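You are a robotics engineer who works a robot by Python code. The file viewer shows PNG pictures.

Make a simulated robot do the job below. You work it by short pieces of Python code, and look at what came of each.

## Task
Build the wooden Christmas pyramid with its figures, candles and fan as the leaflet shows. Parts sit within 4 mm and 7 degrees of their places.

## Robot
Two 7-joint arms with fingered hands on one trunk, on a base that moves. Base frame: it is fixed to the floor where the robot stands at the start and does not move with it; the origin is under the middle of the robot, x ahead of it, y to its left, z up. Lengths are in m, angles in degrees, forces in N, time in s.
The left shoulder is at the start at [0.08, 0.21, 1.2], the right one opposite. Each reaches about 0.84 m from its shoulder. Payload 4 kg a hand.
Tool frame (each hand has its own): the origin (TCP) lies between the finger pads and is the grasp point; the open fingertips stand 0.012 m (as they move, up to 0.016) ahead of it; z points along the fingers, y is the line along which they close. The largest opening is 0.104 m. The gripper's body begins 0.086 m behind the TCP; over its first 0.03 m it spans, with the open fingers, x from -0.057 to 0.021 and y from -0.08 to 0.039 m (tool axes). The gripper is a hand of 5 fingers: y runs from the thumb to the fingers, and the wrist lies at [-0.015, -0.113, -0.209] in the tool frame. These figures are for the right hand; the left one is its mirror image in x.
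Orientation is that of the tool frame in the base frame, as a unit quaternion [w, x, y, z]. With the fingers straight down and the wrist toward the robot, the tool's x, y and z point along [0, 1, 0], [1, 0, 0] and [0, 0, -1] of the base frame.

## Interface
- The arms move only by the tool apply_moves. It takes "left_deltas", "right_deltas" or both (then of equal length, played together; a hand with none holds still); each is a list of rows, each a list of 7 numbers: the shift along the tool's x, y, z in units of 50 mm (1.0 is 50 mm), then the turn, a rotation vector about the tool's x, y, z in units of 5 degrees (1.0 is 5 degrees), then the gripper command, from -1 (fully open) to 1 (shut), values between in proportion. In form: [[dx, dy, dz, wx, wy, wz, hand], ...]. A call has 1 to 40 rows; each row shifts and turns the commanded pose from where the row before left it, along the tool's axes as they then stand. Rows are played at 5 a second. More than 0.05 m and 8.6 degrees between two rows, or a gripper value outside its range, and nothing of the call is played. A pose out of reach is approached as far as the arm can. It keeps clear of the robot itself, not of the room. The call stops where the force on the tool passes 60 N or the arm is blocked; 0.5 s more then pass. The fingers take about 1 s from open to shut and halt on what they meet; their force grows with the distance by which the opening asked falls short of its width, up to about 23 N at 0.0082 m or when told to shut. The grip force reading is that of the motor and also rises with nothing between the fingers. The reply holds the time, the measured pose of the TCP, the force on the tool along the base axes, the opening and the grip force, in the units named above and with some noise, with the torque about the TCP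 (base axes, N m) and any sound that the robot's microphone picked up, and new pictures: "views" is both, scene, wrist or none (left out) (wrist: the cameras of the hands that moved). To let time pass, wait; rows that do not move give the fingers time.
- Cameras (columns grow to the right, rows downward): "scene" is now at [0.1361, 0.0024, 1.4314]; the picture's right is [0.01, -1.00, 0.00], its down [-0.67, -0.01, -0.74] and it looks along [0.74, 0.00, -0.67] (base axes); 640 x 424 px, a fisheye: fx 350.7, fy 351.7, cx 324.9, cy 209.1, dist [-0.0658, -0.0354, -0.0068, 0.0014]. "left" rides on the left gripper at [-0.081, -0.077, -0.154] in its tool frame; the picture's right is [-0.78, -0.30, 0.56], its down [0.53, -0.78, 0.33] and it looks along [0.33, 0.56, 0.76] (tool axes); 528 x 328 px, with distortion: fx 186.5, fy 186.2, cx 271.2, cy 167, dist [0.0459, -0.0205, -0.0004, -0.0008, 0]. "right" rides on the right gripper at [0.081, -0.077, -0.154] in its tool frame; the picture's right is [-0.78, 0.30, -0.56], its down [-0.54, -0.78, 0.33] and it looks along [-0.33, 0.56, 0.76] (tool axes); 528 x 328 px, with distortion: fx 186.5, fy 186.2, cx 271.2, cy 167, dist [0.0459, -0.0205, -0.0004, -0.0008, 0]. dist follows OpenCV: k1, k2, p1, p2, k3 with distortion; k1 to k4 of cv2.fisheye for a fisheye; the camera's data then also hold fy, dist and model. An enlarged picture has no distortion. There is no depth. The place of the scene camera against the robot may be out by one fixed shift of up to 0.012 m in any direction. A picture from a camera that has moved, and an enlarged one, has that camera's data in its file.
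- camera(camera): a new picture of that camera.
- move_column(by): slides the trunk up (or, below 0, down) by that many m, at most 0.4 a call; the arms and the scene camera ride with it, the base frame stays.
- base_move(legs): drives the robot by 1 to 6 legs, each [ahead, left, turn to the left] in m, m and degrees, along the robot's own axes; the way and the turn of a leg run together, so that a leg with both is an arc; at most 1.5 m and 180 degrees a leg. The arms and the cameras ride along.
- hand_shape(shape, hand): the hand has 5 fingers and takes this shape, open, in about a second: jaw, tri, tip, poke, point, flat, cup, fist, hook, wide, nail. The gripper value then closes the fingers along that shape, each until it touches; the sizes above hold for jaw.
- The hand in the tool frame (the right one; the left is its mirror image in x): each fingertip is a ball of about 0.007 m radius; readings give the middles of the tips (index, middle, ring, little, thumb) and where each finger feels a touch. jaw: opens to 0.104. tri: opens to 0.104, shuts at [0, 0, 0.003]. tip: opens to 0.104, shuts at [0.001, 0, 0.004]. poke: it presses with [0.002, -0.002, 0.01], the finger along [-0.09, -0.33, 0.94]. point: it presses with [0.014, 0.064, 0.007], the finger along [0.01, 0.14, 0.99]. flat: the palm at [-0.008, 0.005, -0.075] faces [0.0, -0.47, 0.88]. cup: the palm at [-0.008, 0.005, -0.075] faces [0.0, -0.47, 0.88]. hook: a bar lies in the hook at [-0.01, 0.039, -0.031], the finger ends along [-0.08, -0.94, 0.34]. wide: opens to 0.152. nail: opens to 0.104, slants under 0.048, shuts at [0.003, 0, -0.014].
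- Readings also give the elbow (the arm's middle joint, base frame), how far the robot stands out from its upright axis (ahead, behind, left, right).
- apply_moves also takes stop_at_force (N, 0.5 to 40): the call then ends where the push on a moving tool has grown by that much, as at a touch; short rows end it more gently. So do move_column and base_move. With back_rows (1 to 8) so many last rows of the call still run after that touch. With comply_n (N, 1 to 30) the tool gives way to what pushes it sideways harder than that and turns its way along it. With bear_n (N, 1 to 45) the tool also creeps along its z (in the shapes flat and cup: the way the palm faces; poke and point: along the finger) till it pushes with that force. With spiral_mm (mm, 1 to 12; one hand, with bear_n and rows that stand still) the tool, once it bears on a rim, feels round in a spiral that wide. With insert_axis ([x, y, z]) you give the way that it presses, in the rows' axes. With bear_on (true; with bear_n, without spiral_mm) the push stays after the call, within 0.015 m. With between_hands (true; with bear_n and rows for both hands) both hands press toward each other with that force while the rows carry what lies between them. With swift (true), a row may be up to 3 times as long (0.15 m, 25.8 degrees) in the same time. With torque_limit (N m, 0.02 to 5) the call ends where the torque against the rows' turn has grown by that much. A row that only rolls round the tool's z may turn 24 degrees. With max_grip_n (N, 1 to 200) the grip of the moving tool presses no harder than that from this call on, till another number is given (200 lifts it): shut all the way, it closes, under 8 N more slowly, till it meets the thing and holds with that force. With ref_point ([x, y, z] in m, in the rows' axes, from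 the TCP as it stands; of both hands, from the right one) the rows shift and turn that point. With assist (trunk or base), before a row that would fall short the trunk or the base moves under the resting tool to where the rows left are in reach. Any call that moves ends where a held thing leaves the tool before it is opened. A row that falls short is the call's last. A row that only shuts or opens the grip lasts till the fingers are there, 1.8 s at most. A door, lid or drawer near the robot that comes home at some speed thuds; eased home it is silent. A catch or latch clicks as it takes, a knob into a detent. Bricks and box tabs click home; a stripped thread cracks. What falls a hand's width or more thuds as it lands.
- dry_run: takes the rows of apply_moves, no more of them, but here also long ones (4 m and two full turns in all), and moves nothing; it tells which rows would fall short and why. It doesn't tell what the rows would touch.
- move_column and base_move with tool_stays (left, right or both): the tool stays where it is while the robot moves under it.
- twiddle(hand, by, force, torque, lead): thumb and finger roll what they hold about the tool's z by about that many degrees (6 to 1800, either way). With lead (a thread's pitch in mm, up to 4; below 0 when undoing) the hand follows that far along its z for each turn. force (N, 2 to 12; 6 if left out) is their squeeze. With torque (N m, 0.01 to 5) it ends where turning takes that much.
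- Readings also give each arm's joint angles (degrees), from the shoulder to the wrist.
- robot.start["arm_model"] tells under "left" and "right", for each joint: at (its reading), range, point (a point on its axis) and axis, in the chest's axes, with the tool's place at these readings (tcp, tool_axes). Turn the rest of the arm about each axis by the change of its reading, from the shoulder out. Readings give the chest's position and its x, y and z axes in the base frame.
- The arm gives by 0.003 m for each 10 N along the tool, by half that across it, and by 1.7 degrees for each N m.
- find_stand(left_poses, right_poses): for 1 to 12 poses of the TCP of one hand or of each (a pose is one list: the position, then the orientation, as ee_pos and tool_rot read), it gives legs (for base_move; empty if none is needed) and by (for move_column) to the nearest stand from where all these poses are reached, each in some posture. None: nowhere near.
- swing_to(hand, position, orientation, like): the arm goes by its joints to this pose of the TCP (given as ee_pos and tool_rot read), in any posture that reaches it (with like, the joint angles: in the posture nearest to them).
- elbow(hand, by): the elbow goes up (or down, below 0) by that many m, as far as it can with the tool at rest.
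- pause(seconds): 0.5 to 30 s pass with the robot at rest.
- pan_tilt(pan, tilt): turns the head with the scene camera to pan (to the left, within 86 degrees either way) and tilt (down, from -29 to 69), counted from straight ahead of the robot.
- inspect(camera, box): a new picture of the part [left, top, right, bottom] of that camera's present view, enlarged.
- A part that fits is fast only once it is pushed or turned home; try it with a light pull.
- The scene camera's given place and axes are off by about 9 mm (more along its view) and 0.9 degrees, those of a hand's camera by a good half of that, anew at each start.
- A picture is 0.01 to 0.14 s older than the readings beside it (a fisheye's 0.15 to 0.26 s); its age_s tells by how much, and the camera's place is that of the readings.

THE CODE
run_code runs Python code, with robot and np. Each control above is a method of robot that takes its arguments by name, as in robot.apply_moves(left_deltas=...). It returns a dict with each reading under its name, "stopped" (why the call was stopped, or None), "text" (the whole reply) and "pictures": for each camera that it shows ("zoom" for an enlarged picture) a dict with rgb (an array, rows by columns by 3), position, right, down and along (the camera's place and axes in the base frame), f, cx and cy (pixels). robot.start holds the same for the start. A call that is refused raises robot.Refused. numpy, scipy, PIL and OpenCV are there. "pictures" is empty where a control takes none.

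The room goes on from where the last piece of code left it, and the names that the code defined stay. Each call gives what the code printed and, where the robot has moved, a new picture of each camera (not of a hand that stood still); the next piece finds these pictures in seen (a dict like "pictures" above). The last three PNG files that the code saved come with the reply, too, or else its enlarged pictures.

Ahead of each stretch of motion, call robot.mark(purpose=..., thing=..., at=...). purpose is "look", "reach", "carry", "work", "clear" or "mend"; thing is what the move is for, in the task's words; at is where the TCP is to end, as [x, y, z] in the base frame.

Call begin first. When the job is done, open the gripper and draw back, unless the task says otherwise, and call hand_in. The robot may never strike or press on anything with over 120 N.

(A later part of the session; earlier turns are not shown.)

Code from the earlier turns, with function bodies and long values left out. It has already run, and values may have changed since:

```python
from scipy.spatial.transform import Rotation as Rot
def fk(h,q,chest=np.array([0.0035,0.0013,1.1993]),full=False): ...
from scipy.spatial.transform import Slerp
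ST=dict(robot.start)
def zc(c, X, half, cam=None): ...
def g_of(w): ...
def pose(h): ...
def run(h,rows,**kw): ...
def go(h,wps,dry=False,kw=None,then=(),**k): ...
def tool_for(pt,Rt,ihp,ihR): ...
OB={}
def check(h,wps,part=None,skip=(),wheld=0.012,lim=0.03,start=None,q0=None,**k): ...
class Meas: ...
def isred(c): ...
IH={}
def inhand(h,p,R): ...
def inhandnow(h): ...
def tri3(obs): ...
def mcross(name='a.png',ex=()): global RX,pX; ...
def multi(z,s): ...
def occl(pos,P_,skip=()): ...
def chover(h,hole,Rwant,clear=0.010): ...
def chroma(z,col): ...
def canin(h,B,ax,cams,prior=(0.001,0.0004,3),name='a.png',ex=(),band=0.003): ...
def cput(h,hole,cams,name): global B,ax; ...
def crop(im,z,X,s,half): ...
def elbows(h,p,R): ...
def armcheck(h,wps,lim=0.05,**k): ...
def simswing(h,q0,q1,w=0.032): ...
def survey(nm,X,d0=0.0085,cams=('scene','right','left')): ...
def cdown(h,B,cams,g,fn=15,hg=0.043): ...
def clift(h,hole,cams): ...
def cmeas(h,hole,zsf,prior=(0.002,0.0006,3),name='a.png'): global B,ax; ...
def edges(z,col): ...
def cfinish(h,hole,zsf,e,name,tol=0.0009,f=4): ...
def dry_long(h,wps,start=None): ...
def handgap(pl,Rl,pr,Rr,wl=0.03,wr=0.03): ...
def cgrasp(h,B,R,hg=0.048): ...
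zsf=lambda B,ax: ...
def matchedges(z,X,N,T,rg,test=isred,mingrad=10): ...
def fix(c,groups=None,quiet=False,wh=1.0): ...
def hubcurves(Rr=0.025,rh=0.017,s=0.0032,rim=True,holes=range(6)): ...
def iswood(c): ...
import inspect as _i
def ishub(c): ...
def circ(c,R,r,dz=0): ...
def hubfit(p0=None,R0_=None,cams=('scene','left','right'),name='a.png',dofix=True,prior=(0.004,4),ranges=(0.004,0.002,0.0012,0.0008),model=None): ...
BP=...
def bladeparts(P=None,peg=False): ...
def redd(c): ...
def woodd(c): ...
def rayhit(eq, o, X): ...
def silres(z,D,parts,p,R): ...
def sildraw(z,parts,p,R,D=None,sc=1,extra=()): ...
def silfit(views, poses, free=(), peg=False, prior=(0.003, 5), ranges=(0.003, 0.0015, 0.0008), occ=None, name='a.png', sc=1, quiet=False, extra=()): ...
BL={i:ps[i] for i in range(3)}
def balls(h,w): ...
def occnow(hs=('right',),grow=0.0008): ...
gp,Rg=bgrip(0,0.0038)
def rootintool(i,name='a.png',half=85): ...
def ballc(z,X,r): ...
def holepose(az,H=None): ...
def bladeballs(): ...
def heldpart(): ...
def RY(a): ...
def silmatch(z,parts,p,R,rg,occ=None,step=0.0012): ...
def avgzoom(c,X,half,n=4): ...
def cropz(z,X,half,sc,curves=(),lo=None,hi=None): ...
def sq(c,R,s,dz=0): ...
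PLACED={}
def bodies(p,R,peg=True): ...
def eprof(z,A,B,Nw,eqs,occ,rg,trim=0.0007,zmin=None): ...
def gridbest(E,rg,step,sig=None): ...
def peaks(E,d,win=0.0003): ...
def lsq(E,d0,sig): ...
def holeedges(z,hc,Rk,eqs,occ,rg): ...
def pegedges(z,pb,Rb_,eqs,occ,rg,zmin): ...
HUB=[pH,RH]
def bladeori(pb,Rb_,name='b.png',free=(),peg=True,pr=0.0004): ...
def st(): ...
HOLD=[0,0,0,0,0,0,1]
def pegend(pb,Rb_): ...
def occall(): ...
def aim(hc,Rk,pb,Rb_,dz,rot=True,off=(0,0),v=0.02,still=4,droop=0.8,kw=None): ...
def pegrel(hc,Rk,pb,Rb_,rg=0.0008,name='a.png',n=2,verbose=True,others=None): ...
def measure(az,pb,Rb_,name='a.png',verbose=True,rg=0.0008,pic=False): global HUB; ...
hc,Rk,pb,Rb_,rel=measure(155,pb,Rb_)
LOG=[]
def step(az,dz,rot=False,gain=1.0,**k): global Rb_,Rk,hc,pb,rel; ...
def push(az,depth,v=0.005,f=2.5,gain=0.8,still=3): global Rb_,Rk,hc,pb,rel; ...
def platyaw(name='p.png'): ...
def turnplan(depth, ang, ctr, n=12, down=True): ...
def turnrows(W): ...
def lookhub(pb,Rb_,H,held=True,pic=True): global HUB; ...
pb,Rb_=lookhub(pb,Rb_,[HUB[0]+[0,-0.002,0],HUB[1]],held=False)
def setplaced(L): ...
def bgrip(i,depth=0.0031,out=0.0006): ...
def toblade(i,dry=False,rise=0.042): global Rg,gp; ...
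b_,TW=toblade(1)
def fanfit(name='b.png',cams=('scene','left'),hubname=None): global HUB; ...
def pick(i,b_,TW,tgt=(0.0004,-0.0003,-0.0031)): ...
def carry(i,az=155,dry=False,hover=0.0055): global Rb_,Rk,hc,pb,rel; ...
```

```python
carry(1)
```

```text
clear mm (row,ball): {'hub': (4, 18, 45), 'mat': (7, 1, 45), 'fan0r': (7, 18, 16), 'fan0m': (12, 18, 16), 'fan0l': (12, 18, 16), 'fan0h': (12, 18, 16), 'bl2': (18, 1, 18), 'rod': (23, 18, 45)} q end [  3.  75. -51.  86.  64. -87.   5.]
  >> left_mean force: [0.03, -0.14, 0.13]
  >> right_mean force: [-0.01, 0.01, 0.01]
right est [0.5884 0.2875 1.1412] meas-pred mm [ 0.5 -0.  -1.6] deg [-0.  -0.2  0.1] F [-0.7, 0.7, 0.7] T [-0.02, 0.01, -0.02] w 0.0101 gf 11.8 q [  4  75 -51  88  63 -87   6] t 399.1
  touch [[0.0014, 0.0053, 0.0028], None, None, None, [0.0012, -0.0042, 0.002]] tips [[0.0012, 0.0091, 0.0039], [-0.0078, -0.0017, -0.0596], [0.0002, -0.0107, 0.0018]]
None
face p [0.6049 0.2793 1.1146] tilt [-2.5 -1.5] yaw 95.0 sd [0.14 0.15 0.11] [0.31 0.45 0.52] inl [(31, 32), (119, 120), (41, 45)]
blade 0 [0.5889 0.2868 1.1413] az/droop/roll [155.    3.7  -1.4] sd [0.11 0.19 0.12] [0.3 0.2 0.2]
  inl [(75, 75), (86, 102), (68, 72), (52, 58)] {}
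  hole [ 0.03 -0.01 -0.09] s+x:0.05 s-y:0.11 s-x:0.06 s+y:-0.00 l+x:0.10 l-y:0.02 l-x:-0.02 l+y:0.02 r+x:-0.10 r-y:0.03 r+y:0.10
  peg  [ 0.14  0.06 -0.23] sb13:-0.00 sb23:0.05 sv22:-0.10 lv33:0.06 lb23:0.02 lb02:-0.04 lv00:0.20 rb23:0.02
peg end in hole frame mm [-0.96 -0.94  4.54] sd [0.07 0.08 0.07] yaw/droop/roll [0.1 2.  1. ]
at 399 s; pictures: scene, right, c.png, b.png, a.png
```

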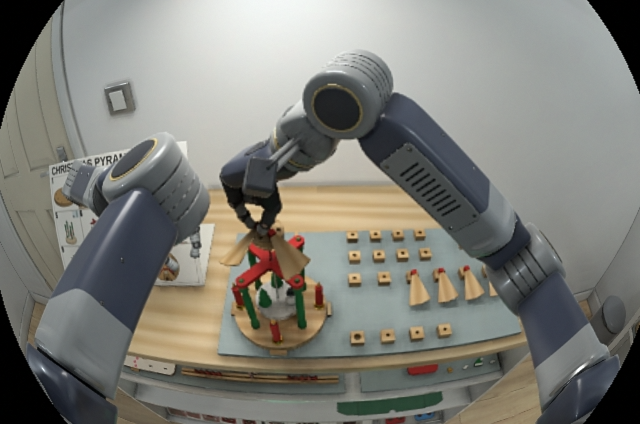

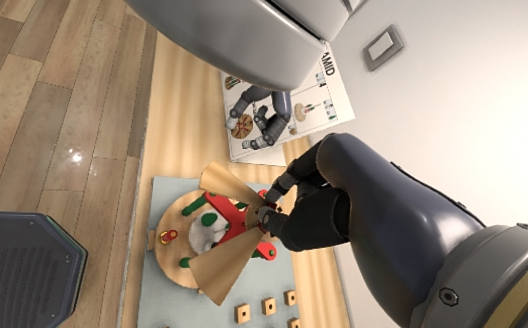

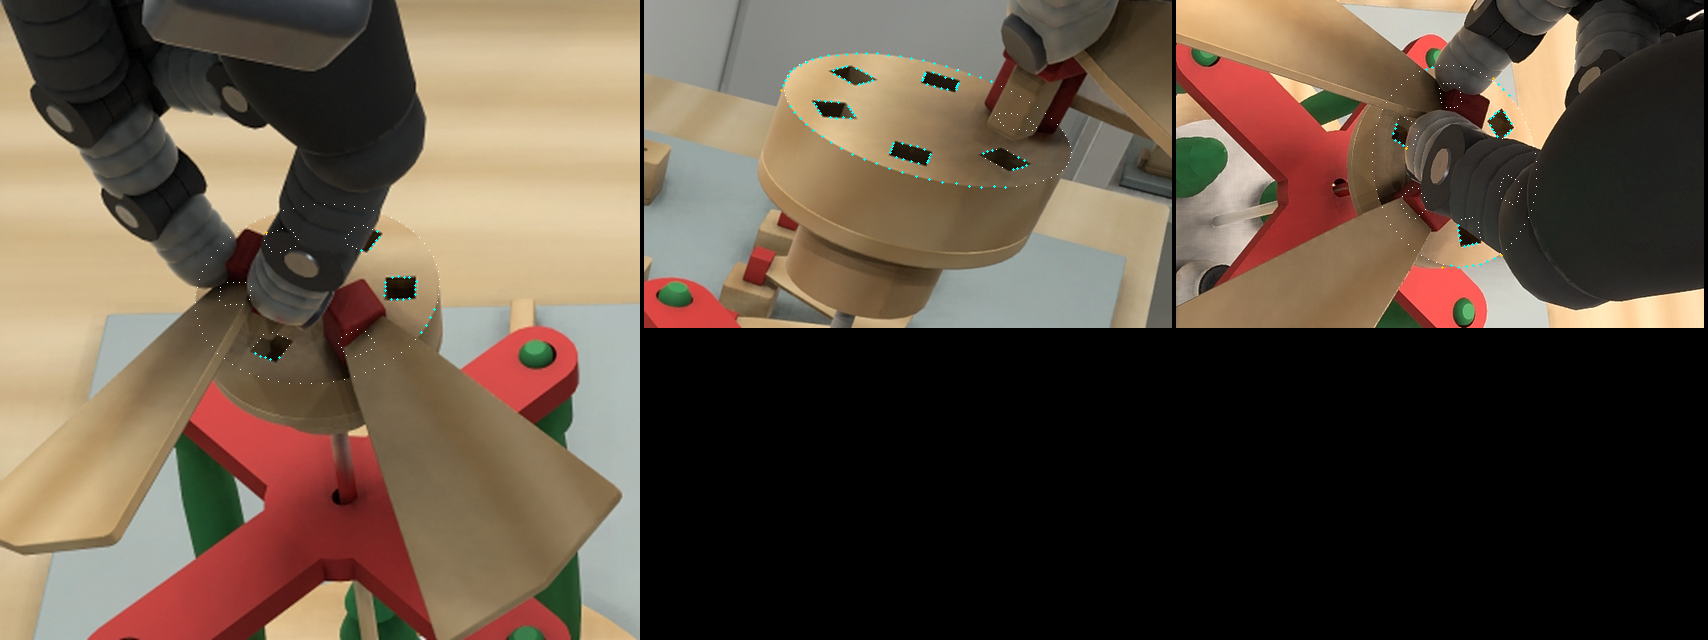

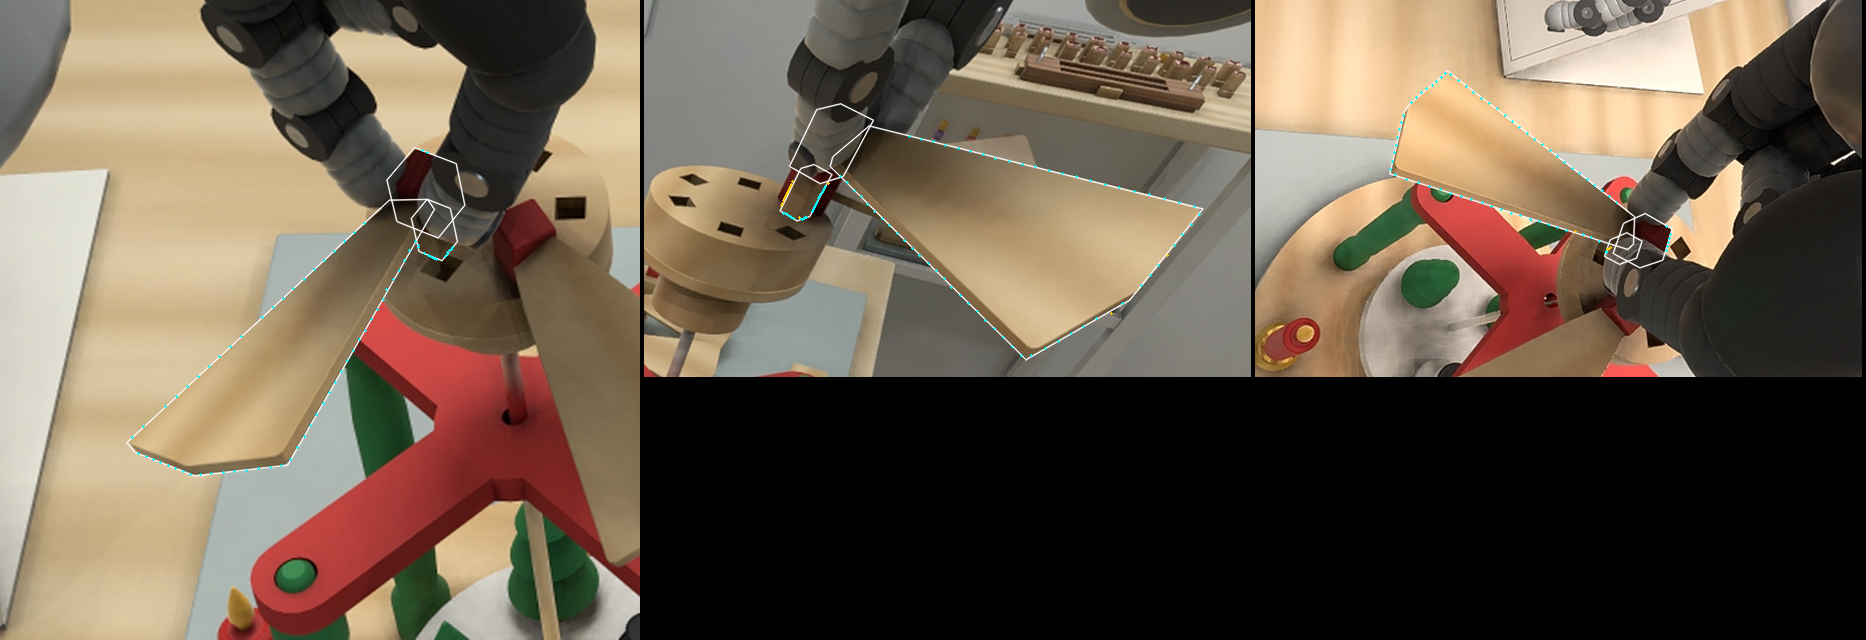

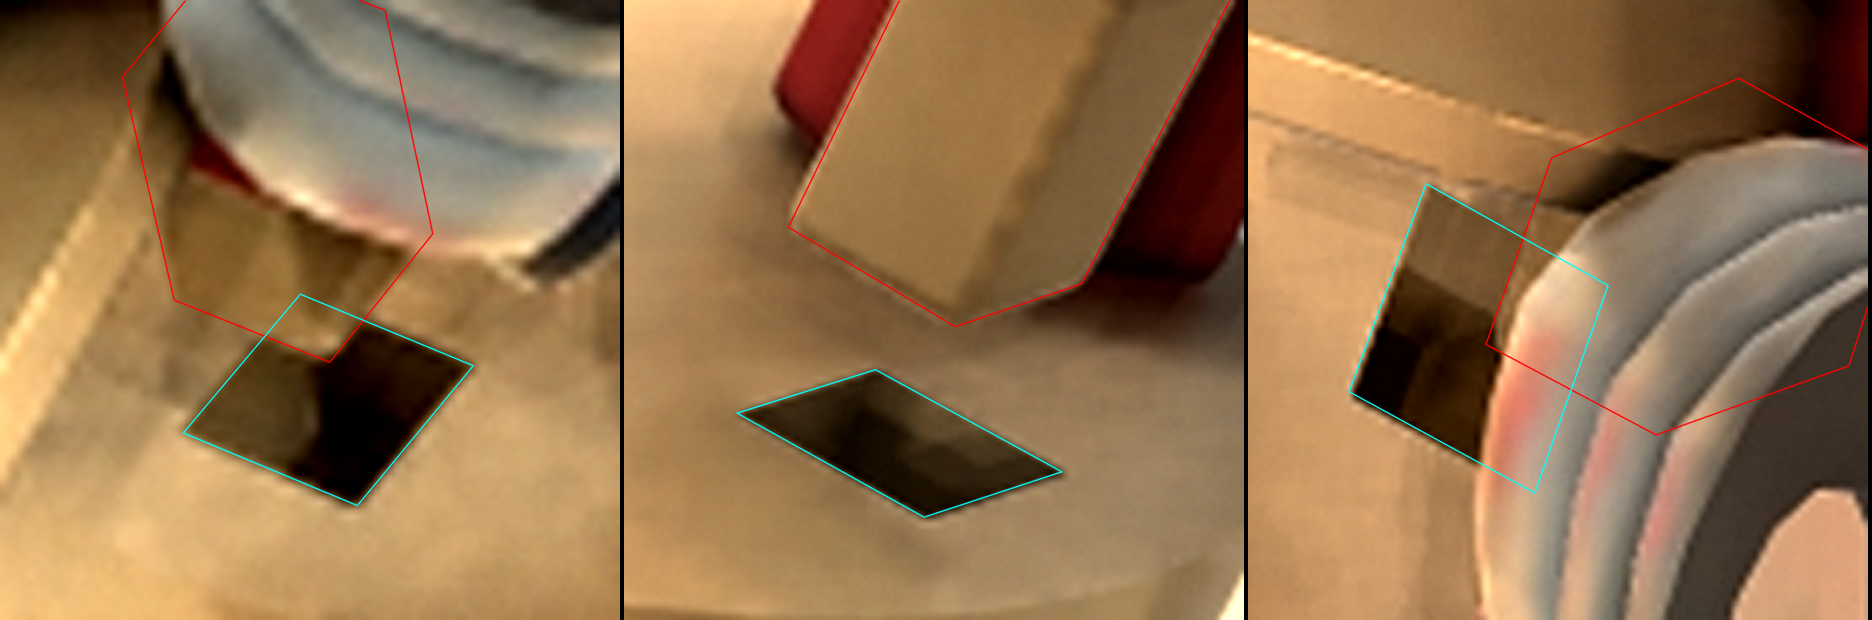

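```python
step(155,0.0013,still=3)
```

```text
>> left_mean force: [0.06, -0.01, 0.22]
  >> right_mean force: [-0.25, 0.07, -0.02]
right est [0.5867 0.2877 1.1377] meas-pred mm [-1.5  1.6 -0.6] deg [-0.  0. -0.] F [0.8, -0.7, -0.7] T [0.01, 0.03, -0.02] w 0.0101 gf 11.5 q [  4  74 -51  88  63 -87   6] t 400.2
  touch [[0.0003, 0.0043, 0.0029], None, None, None, [0.0007, -0.0044, 0.0023]] tips [[0.0012, 0.0091, 0.0039], [-0.0078, -0.0017, -0.0596], [0.0002, -0.0107, 0.0018]]
right fix: none
face p [0.6048 0.2793 1.1146] tilt [-2.5 -1.5] yaw 95.1 sd [0.16 0.22 0.15] [0.33 0.61 0.61] inl [(32, 32), (106, 107), (3, 6)]
blade 0 [0.5886 0.2873 1.1378] az/droop/roll [155.1   3.5  -1.4] sd [0.13 0.24 0.14] [0.4 0.2 0.3]
  inl [(70, 70), (86, 94), (1, 18), (46, 46)] {}
peg end in hole frame mm [-0.48 -1.13  1.09] sd [0.15 0.3  0.14] yaw/droop/roll [0.2 1.9 1. ]
cmd [-1.12 -0.37 -3.3 ] peg [-0.28  0.51 -3.44] hand [-3.04  0.49 -4.83] tips changed False
at 400 s; pictures: scene, right, a.png
```

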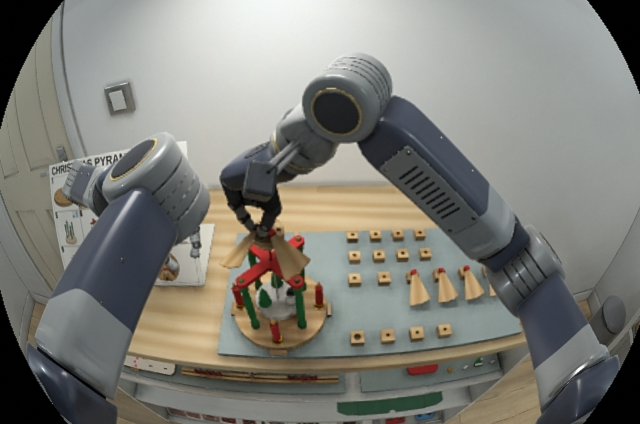

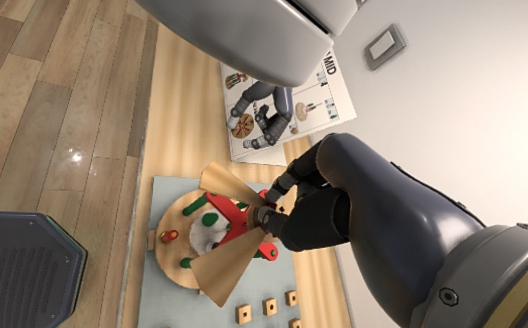

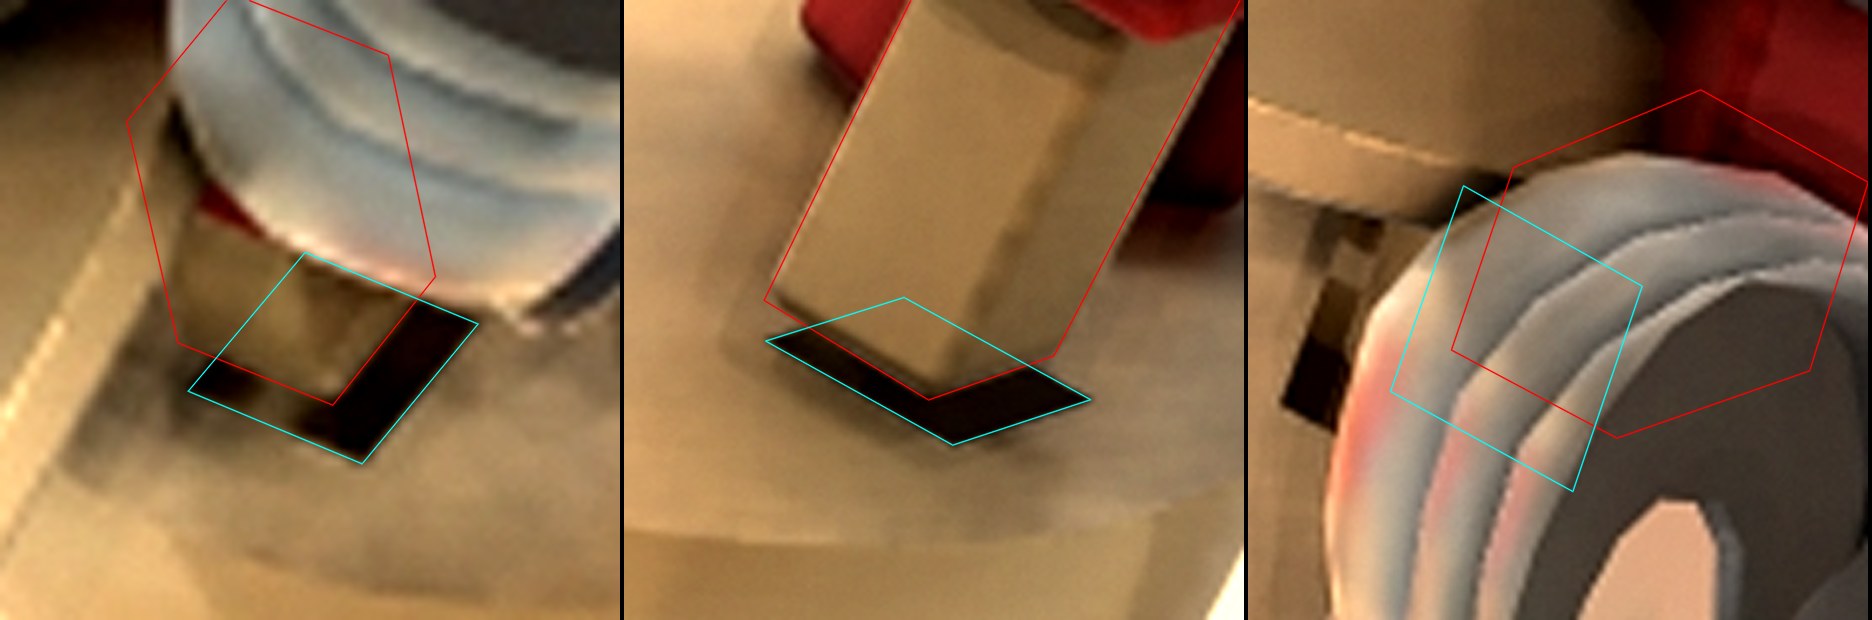

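```python
src=_i.getsource(fix).replace("for rg in(0.002,0.001,0.0007):","for rg in((0.006,0.003,0.0015,0.001,0.0007) if c=='right' else (0.002,0.001,0.0007)):").replace("pri=np.r_[[0.0005]*3,[np.radians(0.1)]*3]","pri=np.r_[[0.001 if c=='right' else 0.0005]*3,[np.radians(0.1)]*3]")
exec(src,globals())
fix('right')
hc,Rk,pb,Rb_,rel=measure(155,pb,Rb_)
```

```text
right fix holes 0 res None edges (142, 0.07) corr [ 3.  -0.1  0.4] [ 0.03  0.04 -0.11]
face p [0.6049 0.2793 1.1146] tilt [-2.5 -1.5] yaw 95.0 sd [0.15 0.16 0.14] [0.32 0.61 0.56] inl [(32, 32), (106, 107), (34, 36)]
blade 0 [0.5886 0.2874 1.1379] az/droop/roll [155.1   3.5  -1.4] sd [0.11 0.17 0.12] [0.3 0.2 0.2]
  inl [(77, 77), (92, 103), (65, 72), (54, 58)] {}
  hole [ 0.06 -0.06 -0.11] s+x:0.03 s+y:0.01 l+x:0.10 l-y:0.00 l+y:0.04 r+x:-0.14 r+y:-0.02
  peg  [ 0.25  0.01 -0.23] sb13:0.00 sb23:-0.02 lv33:0.15 lb23:-0.01 lb02:0.02 lv00:0.11
peg end in hole frame mm [-0.42 -1.14  1.1 ] sd [0.08 0.09 0.07] yaw/droop/roll [0.2 1.9 1. ]
at 400 s; pictures: a.png
```

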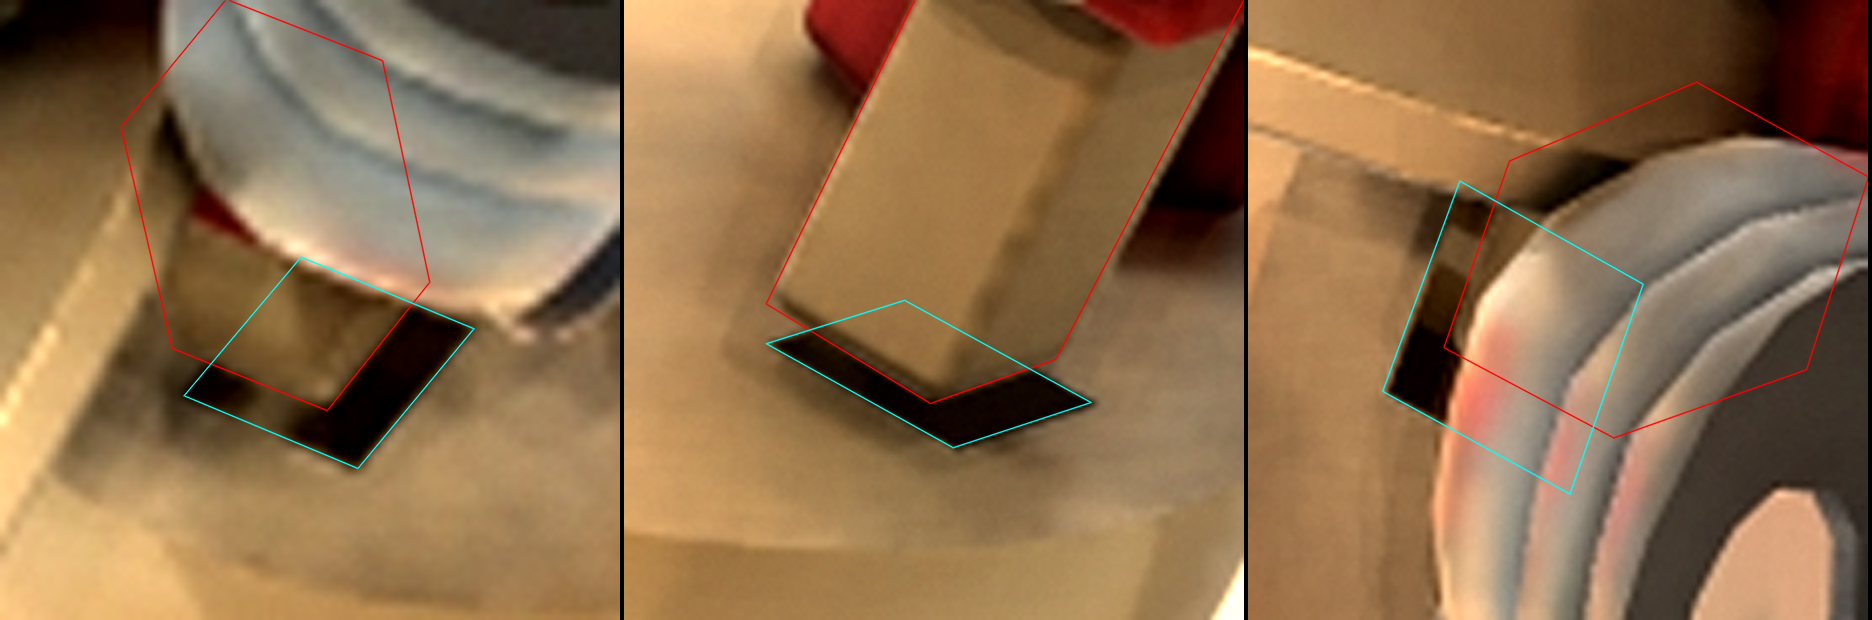

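```python
step(155,0.0009,still=3)
```

```text
>> left_mean force: [-0.09, -0.47, -0.23]
  >> right_mean force: [0.08, -0.13, 0.16]
right est [0.586  0.2864 1.1373] meas-pred mm [ 0.4 -1.1 -0.2] deg [ 0.  -0.1 -0. ] F [0.0, 0.3, -0.8] T [-0.01, -0.01, 0.02] w 0.0102 gf 12.3 q [  4  74 -51  88  63 -87   6] t 401.4
  touch [[0.0008, 0.0048, 0.0026], None, None, None, [0.0007, -0.0052, 0.0021]] tips [[0.0012, 0.0091, 0.0039], [-0.0078, -0.0017, -0.0596], [0.0002, -0.0107, 0.0018]]
face p [0.6049 0.2793 1.1146] tilt [-2.5 -1.5] yaw 94.9 sd [0.15 0.17 0.13] [0.31 0.56 0.58] inl [(30, 35), (109, 110), (29, 29)]
blade 0 [0.5874 0.2859 1.1376] az/droop/roll [155.1   3.6  -1.4] sd [0.12 0.21 0.13] [0.4 0.2 0.3]
  inl [(73, 74), (93, 102), (50, 73), (54, 56)] {}
peg end in hole frame mm [0.16 0.68 1.1 ] sd [0.1  0.18 0.1 ] yaw/droop/roll [0.3 1.9 1. ]
cmd [-0.85 -0.85 -0.26] peg [-1.35 -1.33 -0.05] hand [-1.41 -1.69 -0.29] tips changed False
at 401 s; pictures: scene, a.png
```

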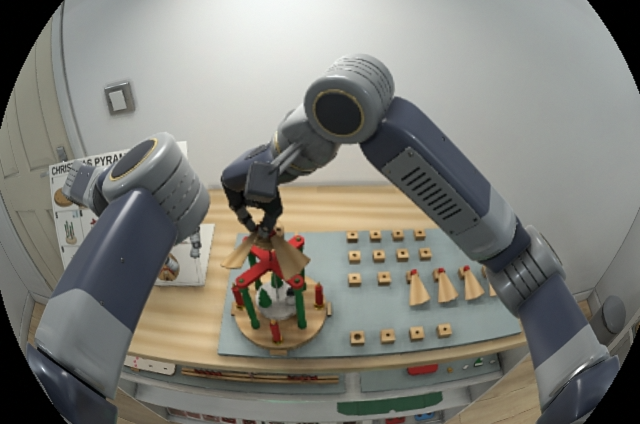

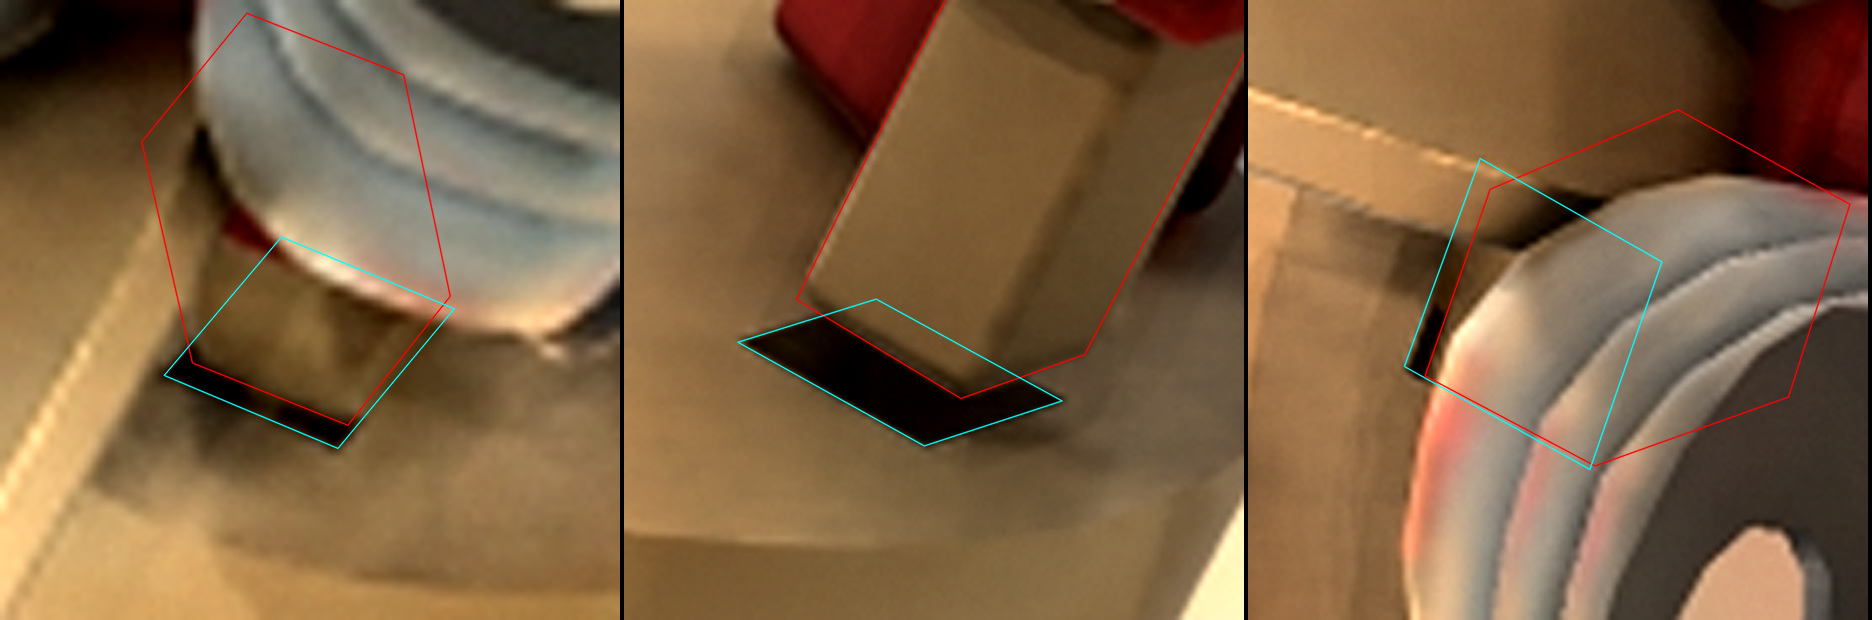

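```python
step(155,0.0006,still=3,gain=0.9)
```

```text
>> left_mean force: [-0.24, 0.22, -0.09]
  >> right_mean force: [0.19, 0.29, 0.03]
right est [0.5864 0.2865 1.137 ] meas-pred mm [-0.2 -1.1  0.4] deg [ 0.  -0.1 -0. ] F [-0.1, -0.1, 0.2] T [-0.02, -0.01, 0.0] w 0.0101 gf 11.9 q [  4  74 -51  88  63 -87   6] t 402.5
  touch [[0.0003, 0.0052, 0.0033], None, None, None, [0.0011, -0.0048, 0.0026]] tips [[0.0012, 0.0091, 0.0039], [-0.0078, -0.0017, -0.0596], [0.0018, -0.011, 0.0027]]
face p [0.6048 0.2793 1.1146] tilt [-2.5 -1.5] yaw 95.0 sd [0.15 0.17 0.13] [0.31 0.56 0.58] inl [(29, 29), (110, 110), (29, 31)]
blade 0 [0.587  0.286  1.1376] az/droop/roll [152.4   3.3  -1.3] sd [0.12 0.19 0.12] [0.3 0.2 0.2]
  inl [(72, 78), (94, 106), (58, 69), (55, 57)] {}
peg end in hole frame mm [0.47 1.13 1.04] sd [0.11 0.17 0.09] yaw/droop/roll [-2.4  1.8  1.2]
cmd [ 0.41  0.5  -0.47] peg [-0.52 -0.26 -0.08] hand [-0.    0.03  0.04] tips changed True
at 403 s; pictures: scene, a.png
```

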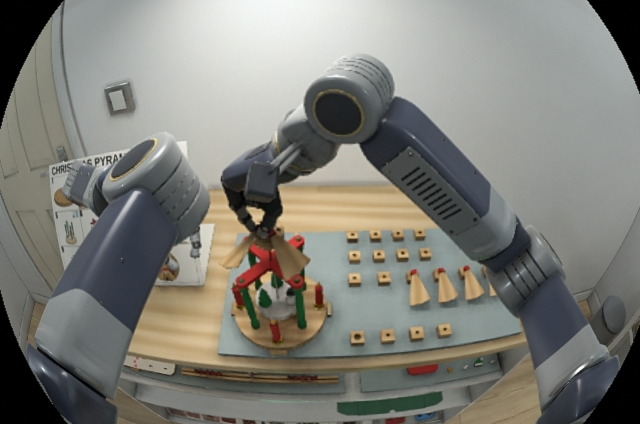

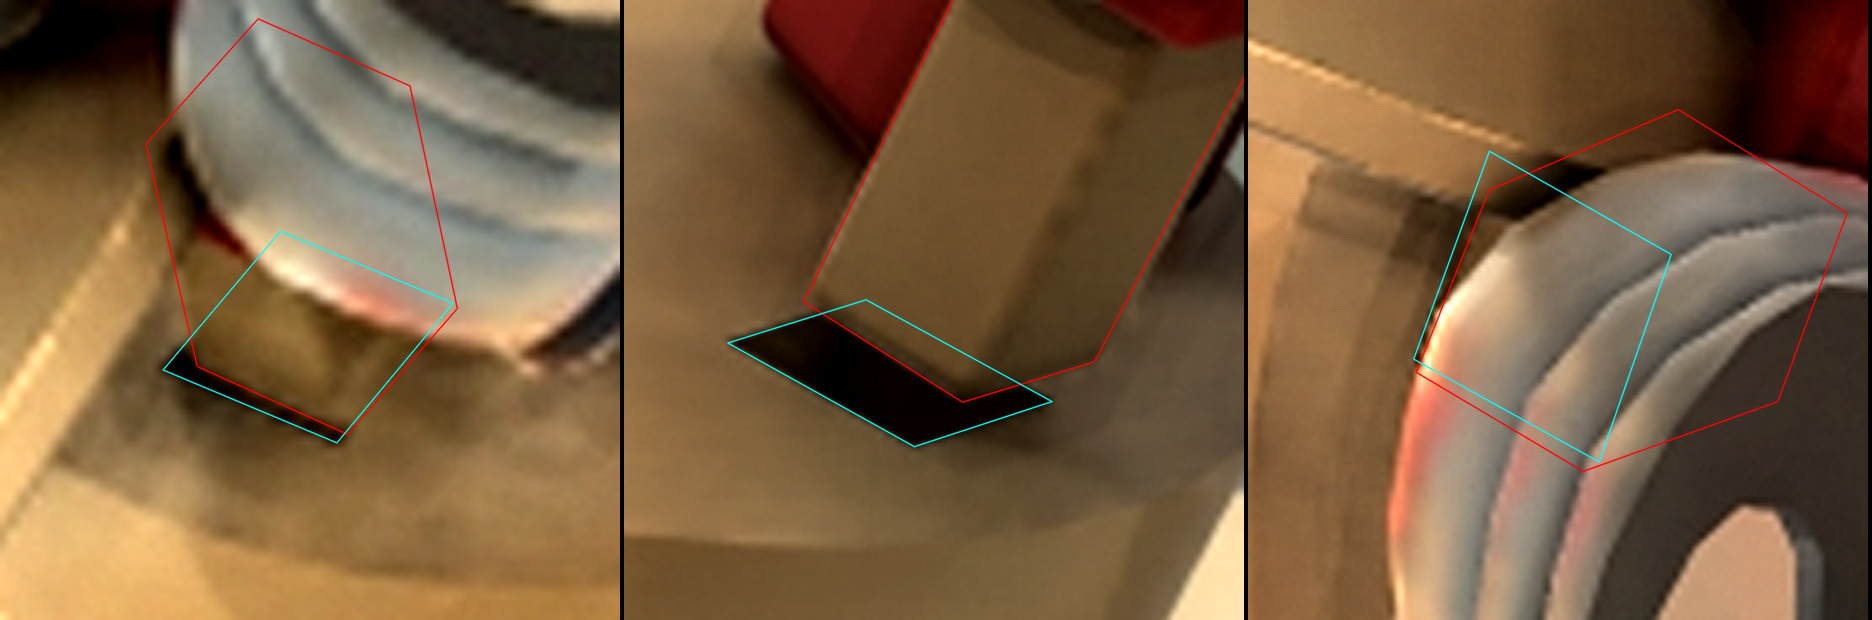

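```python
step(155,0.00104,still=3,gain=0.85)
```

```text
>> left_mean force: [-0.21, -0.11, -0.22]
  >> right_mean force: [0.03, -0.05, -0.21]
right est [0.5871 0.2872 1.1376] meas-pred mm [ 0.  -0.   1.3] deg [-0.  0. -0.] F [-0.4, -0.1, -0.1] T [0.01, 0.01, 0.0] w 0.0106 gf 11.8 q [  4  74 -51  88  63 -87   6] t 403.6
  touch [[0.0008, 0.0046, 0.0036], None, None, None, [0.001, -0.0049, 0.0021]] tips [[0.0012, 0.0091, 0.0039], [-0.0078, -0.0017, -0.0596], [0.0013, -0.0102, 0.0023]]
face p [0.6048 0.2794 1.1146] tilt [-2.5 -1.5] yaw 95.0 sd [0.15 0.17 0.13] [0.31 0.57 0.57] inl [(28, 33), (109, 110), (31, 33)]
blade 0 [0.5877 0.2864 1.1385] az/droop/roll [152.8   3.3  -0.7] sd [0.12 0.18 0.13] [0.4 0.2 0.2]
  inl [(79, 79), (83, 106), (69, 75), (52, 56)] {}
peg end in hole frame mm [0.05 0.44 1.82] sd [0.08 0.09 0.07] yaw/droop/roll [-2.   1.8  1.8]
cmd [0.77 0.7  0.05] peg [0.69 0.38 0.82] hand [0.71 0.63 0.73] tips changed True
at 404 s; pictures: scene, a.png
```

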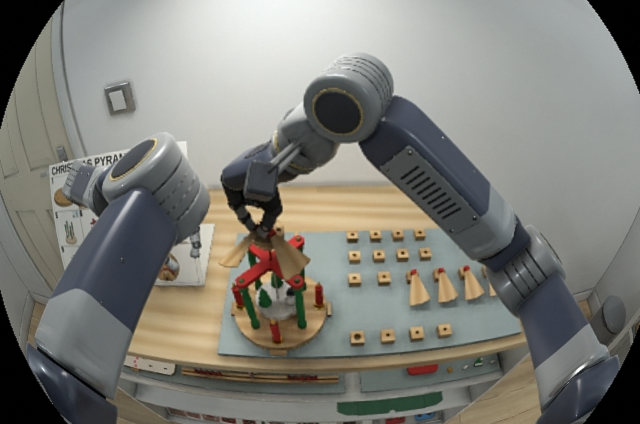

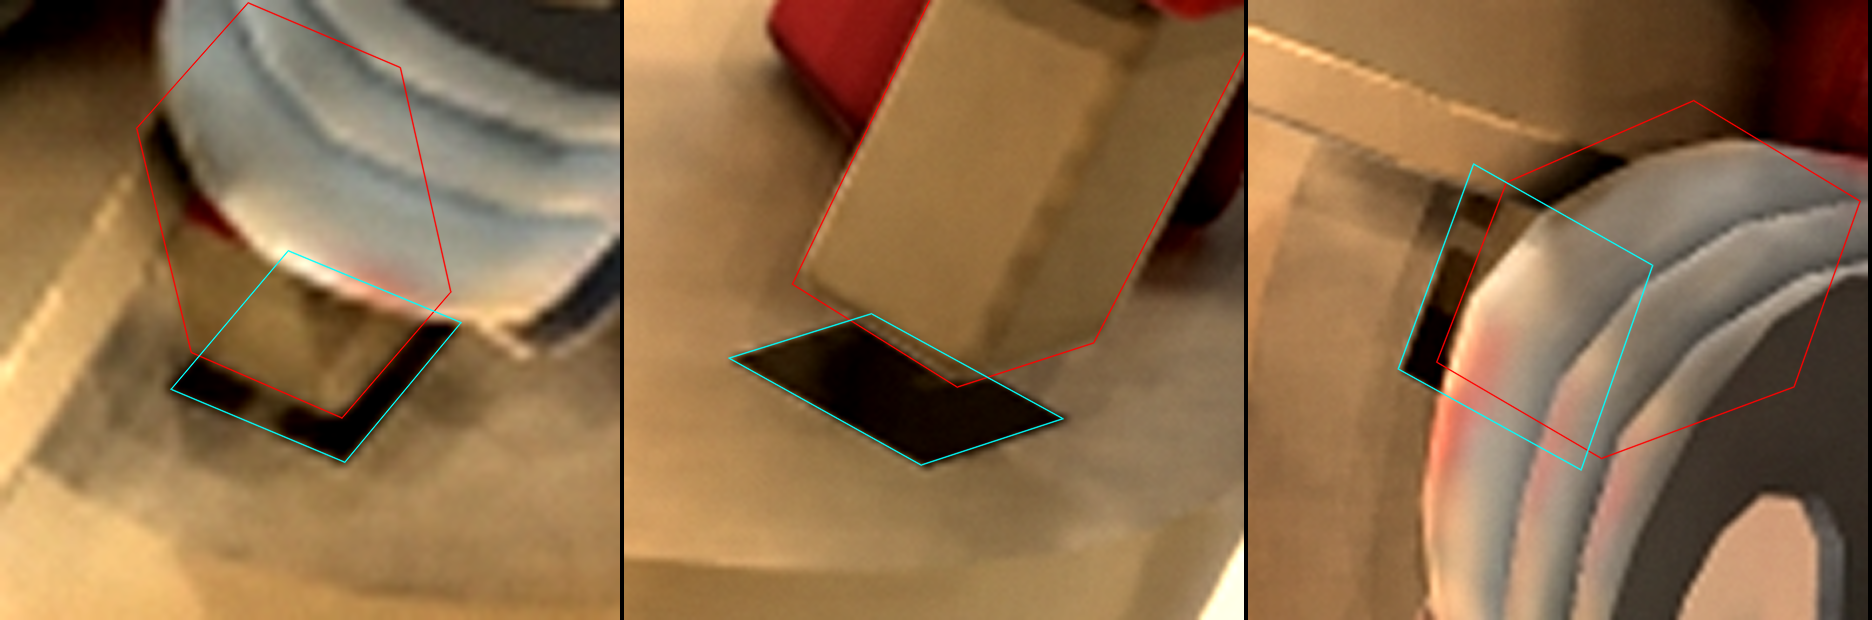

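```python
step(155,0.0011,still=3,gain=0.0)
```

```text
>> left_mean force: [0.09, 0.31, 0.06]
  >> right_mean force: [0.15, -0.21, 0.47]
right est [0.5872 0.2871 1.1371] meas-pred mm [ 0.1 -0.2  0.7] deg [ 0. -0. -0.] F [0.6, -0.4, 0.5] T [0.01, 0.01, 0.02] w 0.0106 gf 11.7 q [  4  74 -51  88  63 -87   6] t 404.7
  touch [[0.0005, 0.0053, 0.0028], None, None, None, [0.0, -0.0041, 0.0023]] tips [[0.0012, 0.0091, 0.0039], [-0.0078, -0.0017, -0.0596], [0.0013, -0.0102, 0.0023]]
face p [0.6048 0.2793 1.1146] tilt [-2.5 -1.5] yaw 95.0 sd [0.15 0.17 0.14] [0.31 0.59 0.57] inl [(27, 32), (107, 108), (30, 34)]
blade 0 [0.5882 0.2865 1.1377] az/droop/roll [153.    3.4  -0.6] sd [0.12 0.18 0.13] [0.3 0.2 0.2]
  inl [(76, 77), (86, 99), (68, 75), (52, 55)] {}
peg end in hole frame mm [-0.42  0.17  0.98] sd [0.08 0.09 0.07] yaw/droop/roll [-1.9  1.8  1.8]
cmd [ 0.03  0.02 -0.72] peg [ 0.59  0.03 -0.84] hand [ 0.55  0.04 -0.94] tips changed False
at 405 s; pictures: scene, a.png
```

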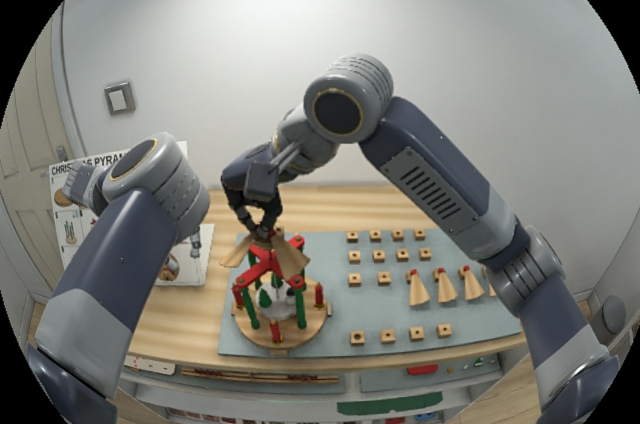

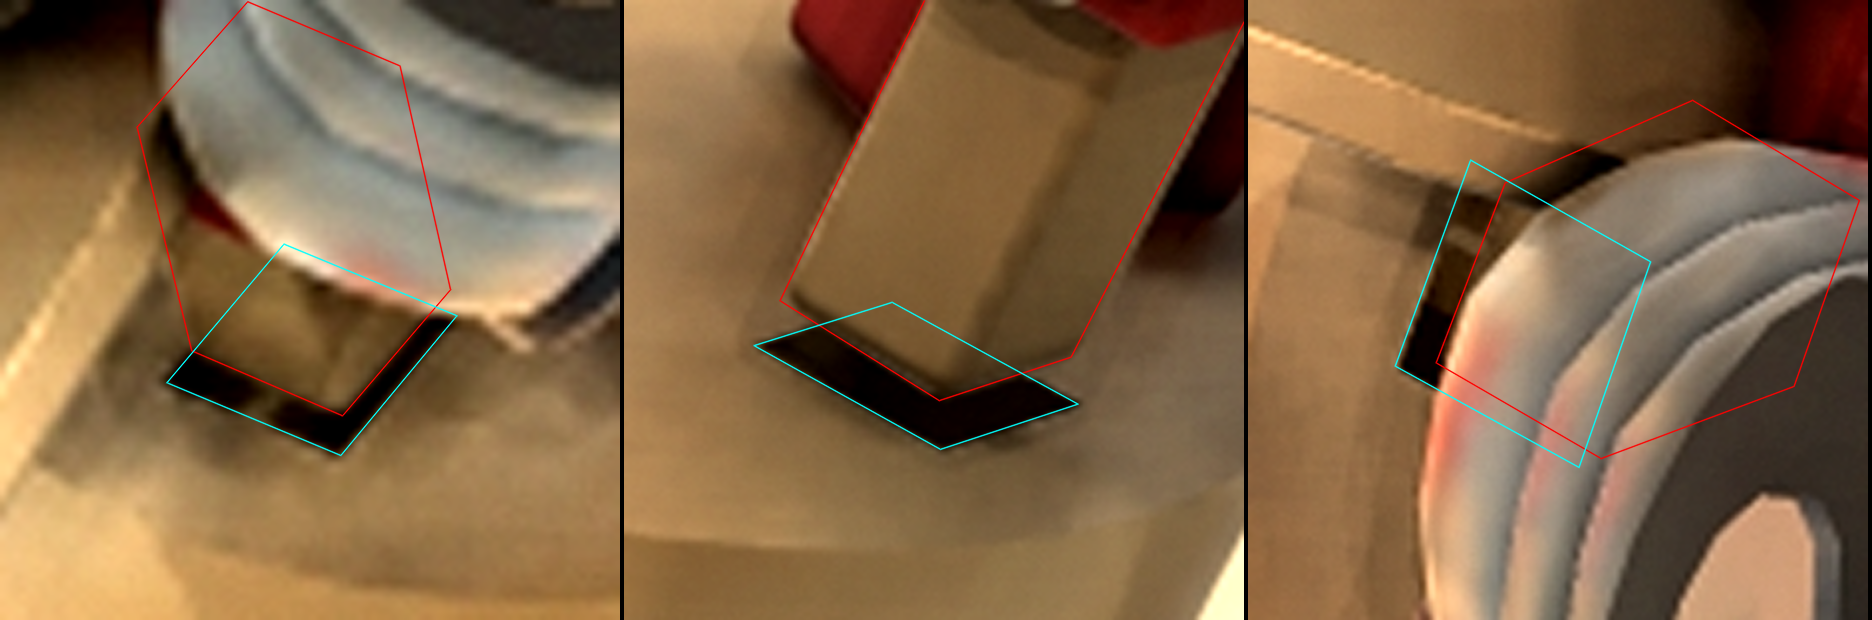

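```python
q=np.array(ST['right_joint angles'],float);chp=np.array(ST['chest position']);print(q)
def fkp(q):
    o=fk('right',q,chp);return o[0]+o[1]@(IH['right'][0]+IH['right'][1]@[0,0,-0.0225]),o[1]
p0,R0_=fkp(q);Jq=[]
for j in range(7):
    p1,R1_=fkp(q+0.1*np.eye(7)[j]);Jq.append(np.r_[(p1-p0)*1e3,np.degrees(Rot.from_matrix(R1_@R0_.T).as_rotvec())])
print(np.round(Jq,2))
for l in LOG:print((l[0]*1e3).round(2),(l[1]*1e3).round(2),l[2])
```

```text
[  3.9  74.  -51.1  87.9  63.1 -87.2   5.7]
[[ 0.54 -0.67  0.    0.    0.   -0.1 ]
 [ 0.24 -0.02  0.64 -0.01 -0.1  -0.  ]
 [ 0.16  0.04  0.56  0.1  -0.01 -0.03]
 [-0.4   0.15  0.22  0.02 -0.06  0.07]
 [-0.42  0.15 -0.01  0.03  0.08  0.06]
 [ 0.13  0.37  0.21  0.09 -0.04  0.01]
 [-0.07  0.06  0.01  0.03  0.06 -0.08]]
[-0.56 -0.44 -0.38] [-0.8  -0.11 -0.69] False
[-1.12 -0.37 -3.3 ] [-0.28  0.51 -3.44] False
[-0.85 -0.85 -0.26] [-1.35 -1.33 -0.05] False
[ 0.41  0.5  -0.47] [-0.52 -0.26 -0.08] True
[0.77 0.7  0.05] [0.69 0.38 0.82] True
[ 0.03  0.02 -0.72] [ 0.59  0.03 -0.84] False
at 405 s; pictures: none, as the robot has not moved
```

```python
r=push(155,0.0018,v=0.007,gain=0.45)
```

```text
>> left_mean force: [0.06, -0.03, -0.04]
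  >> right_mean force: [0.02, 0.38, -0.01]
right est [0.5875 0.2874 1.1342] meas-pred mm [ 0.8  0.1 -0.4] deg [ 0. -0. -0.] F [0.2, 0.0, -0.4] T [0.03, -0.01, -0.03] w 0.0106 gf 11.9 q [  4  74 -51  88  63 -87   6] t 406.1
  touch [[0.0004, 0.0046, 0.0031], None, None, None, [0.0007, -0.0051, 0.0024]] tips [[0.0012, 0.0091, 0.0039], [-0.0078, -0.0017, -0.0596], [0.0013, -0.0102, 0.0023]]
None
face p [0.605  0.2796 1.1146] tilt [-2.6 -1.4] yaw 94.5 sd [0.15 0.17 0.15] [0.32 0.65 0.58] inl [(31, 32), (104, 105), (28, 28)]
blade 0 [0.5885 0.2872 1.1345] az/droop/roll [153.    3.4  -0.6] sd [0.12 0.2  0.18] [0.3 0.2 0.3]
  inl [(62, 62), (80, 83), (62, 64), (35, 36)] {}
peg end in hole frame mm [-0.11 -0.07 -2.06] sd [0.13 0.22 0.4 ] yaw/droop/roll [-1.4  1.7  1.8]
cmd [-0.02  0.22 -2.78] peg [ 0.03  0.89 -3.04] hand [ 0.25  0.7  -3.22]
at 406 s; pictures: scene, right, c.png, b.png, a.png
```

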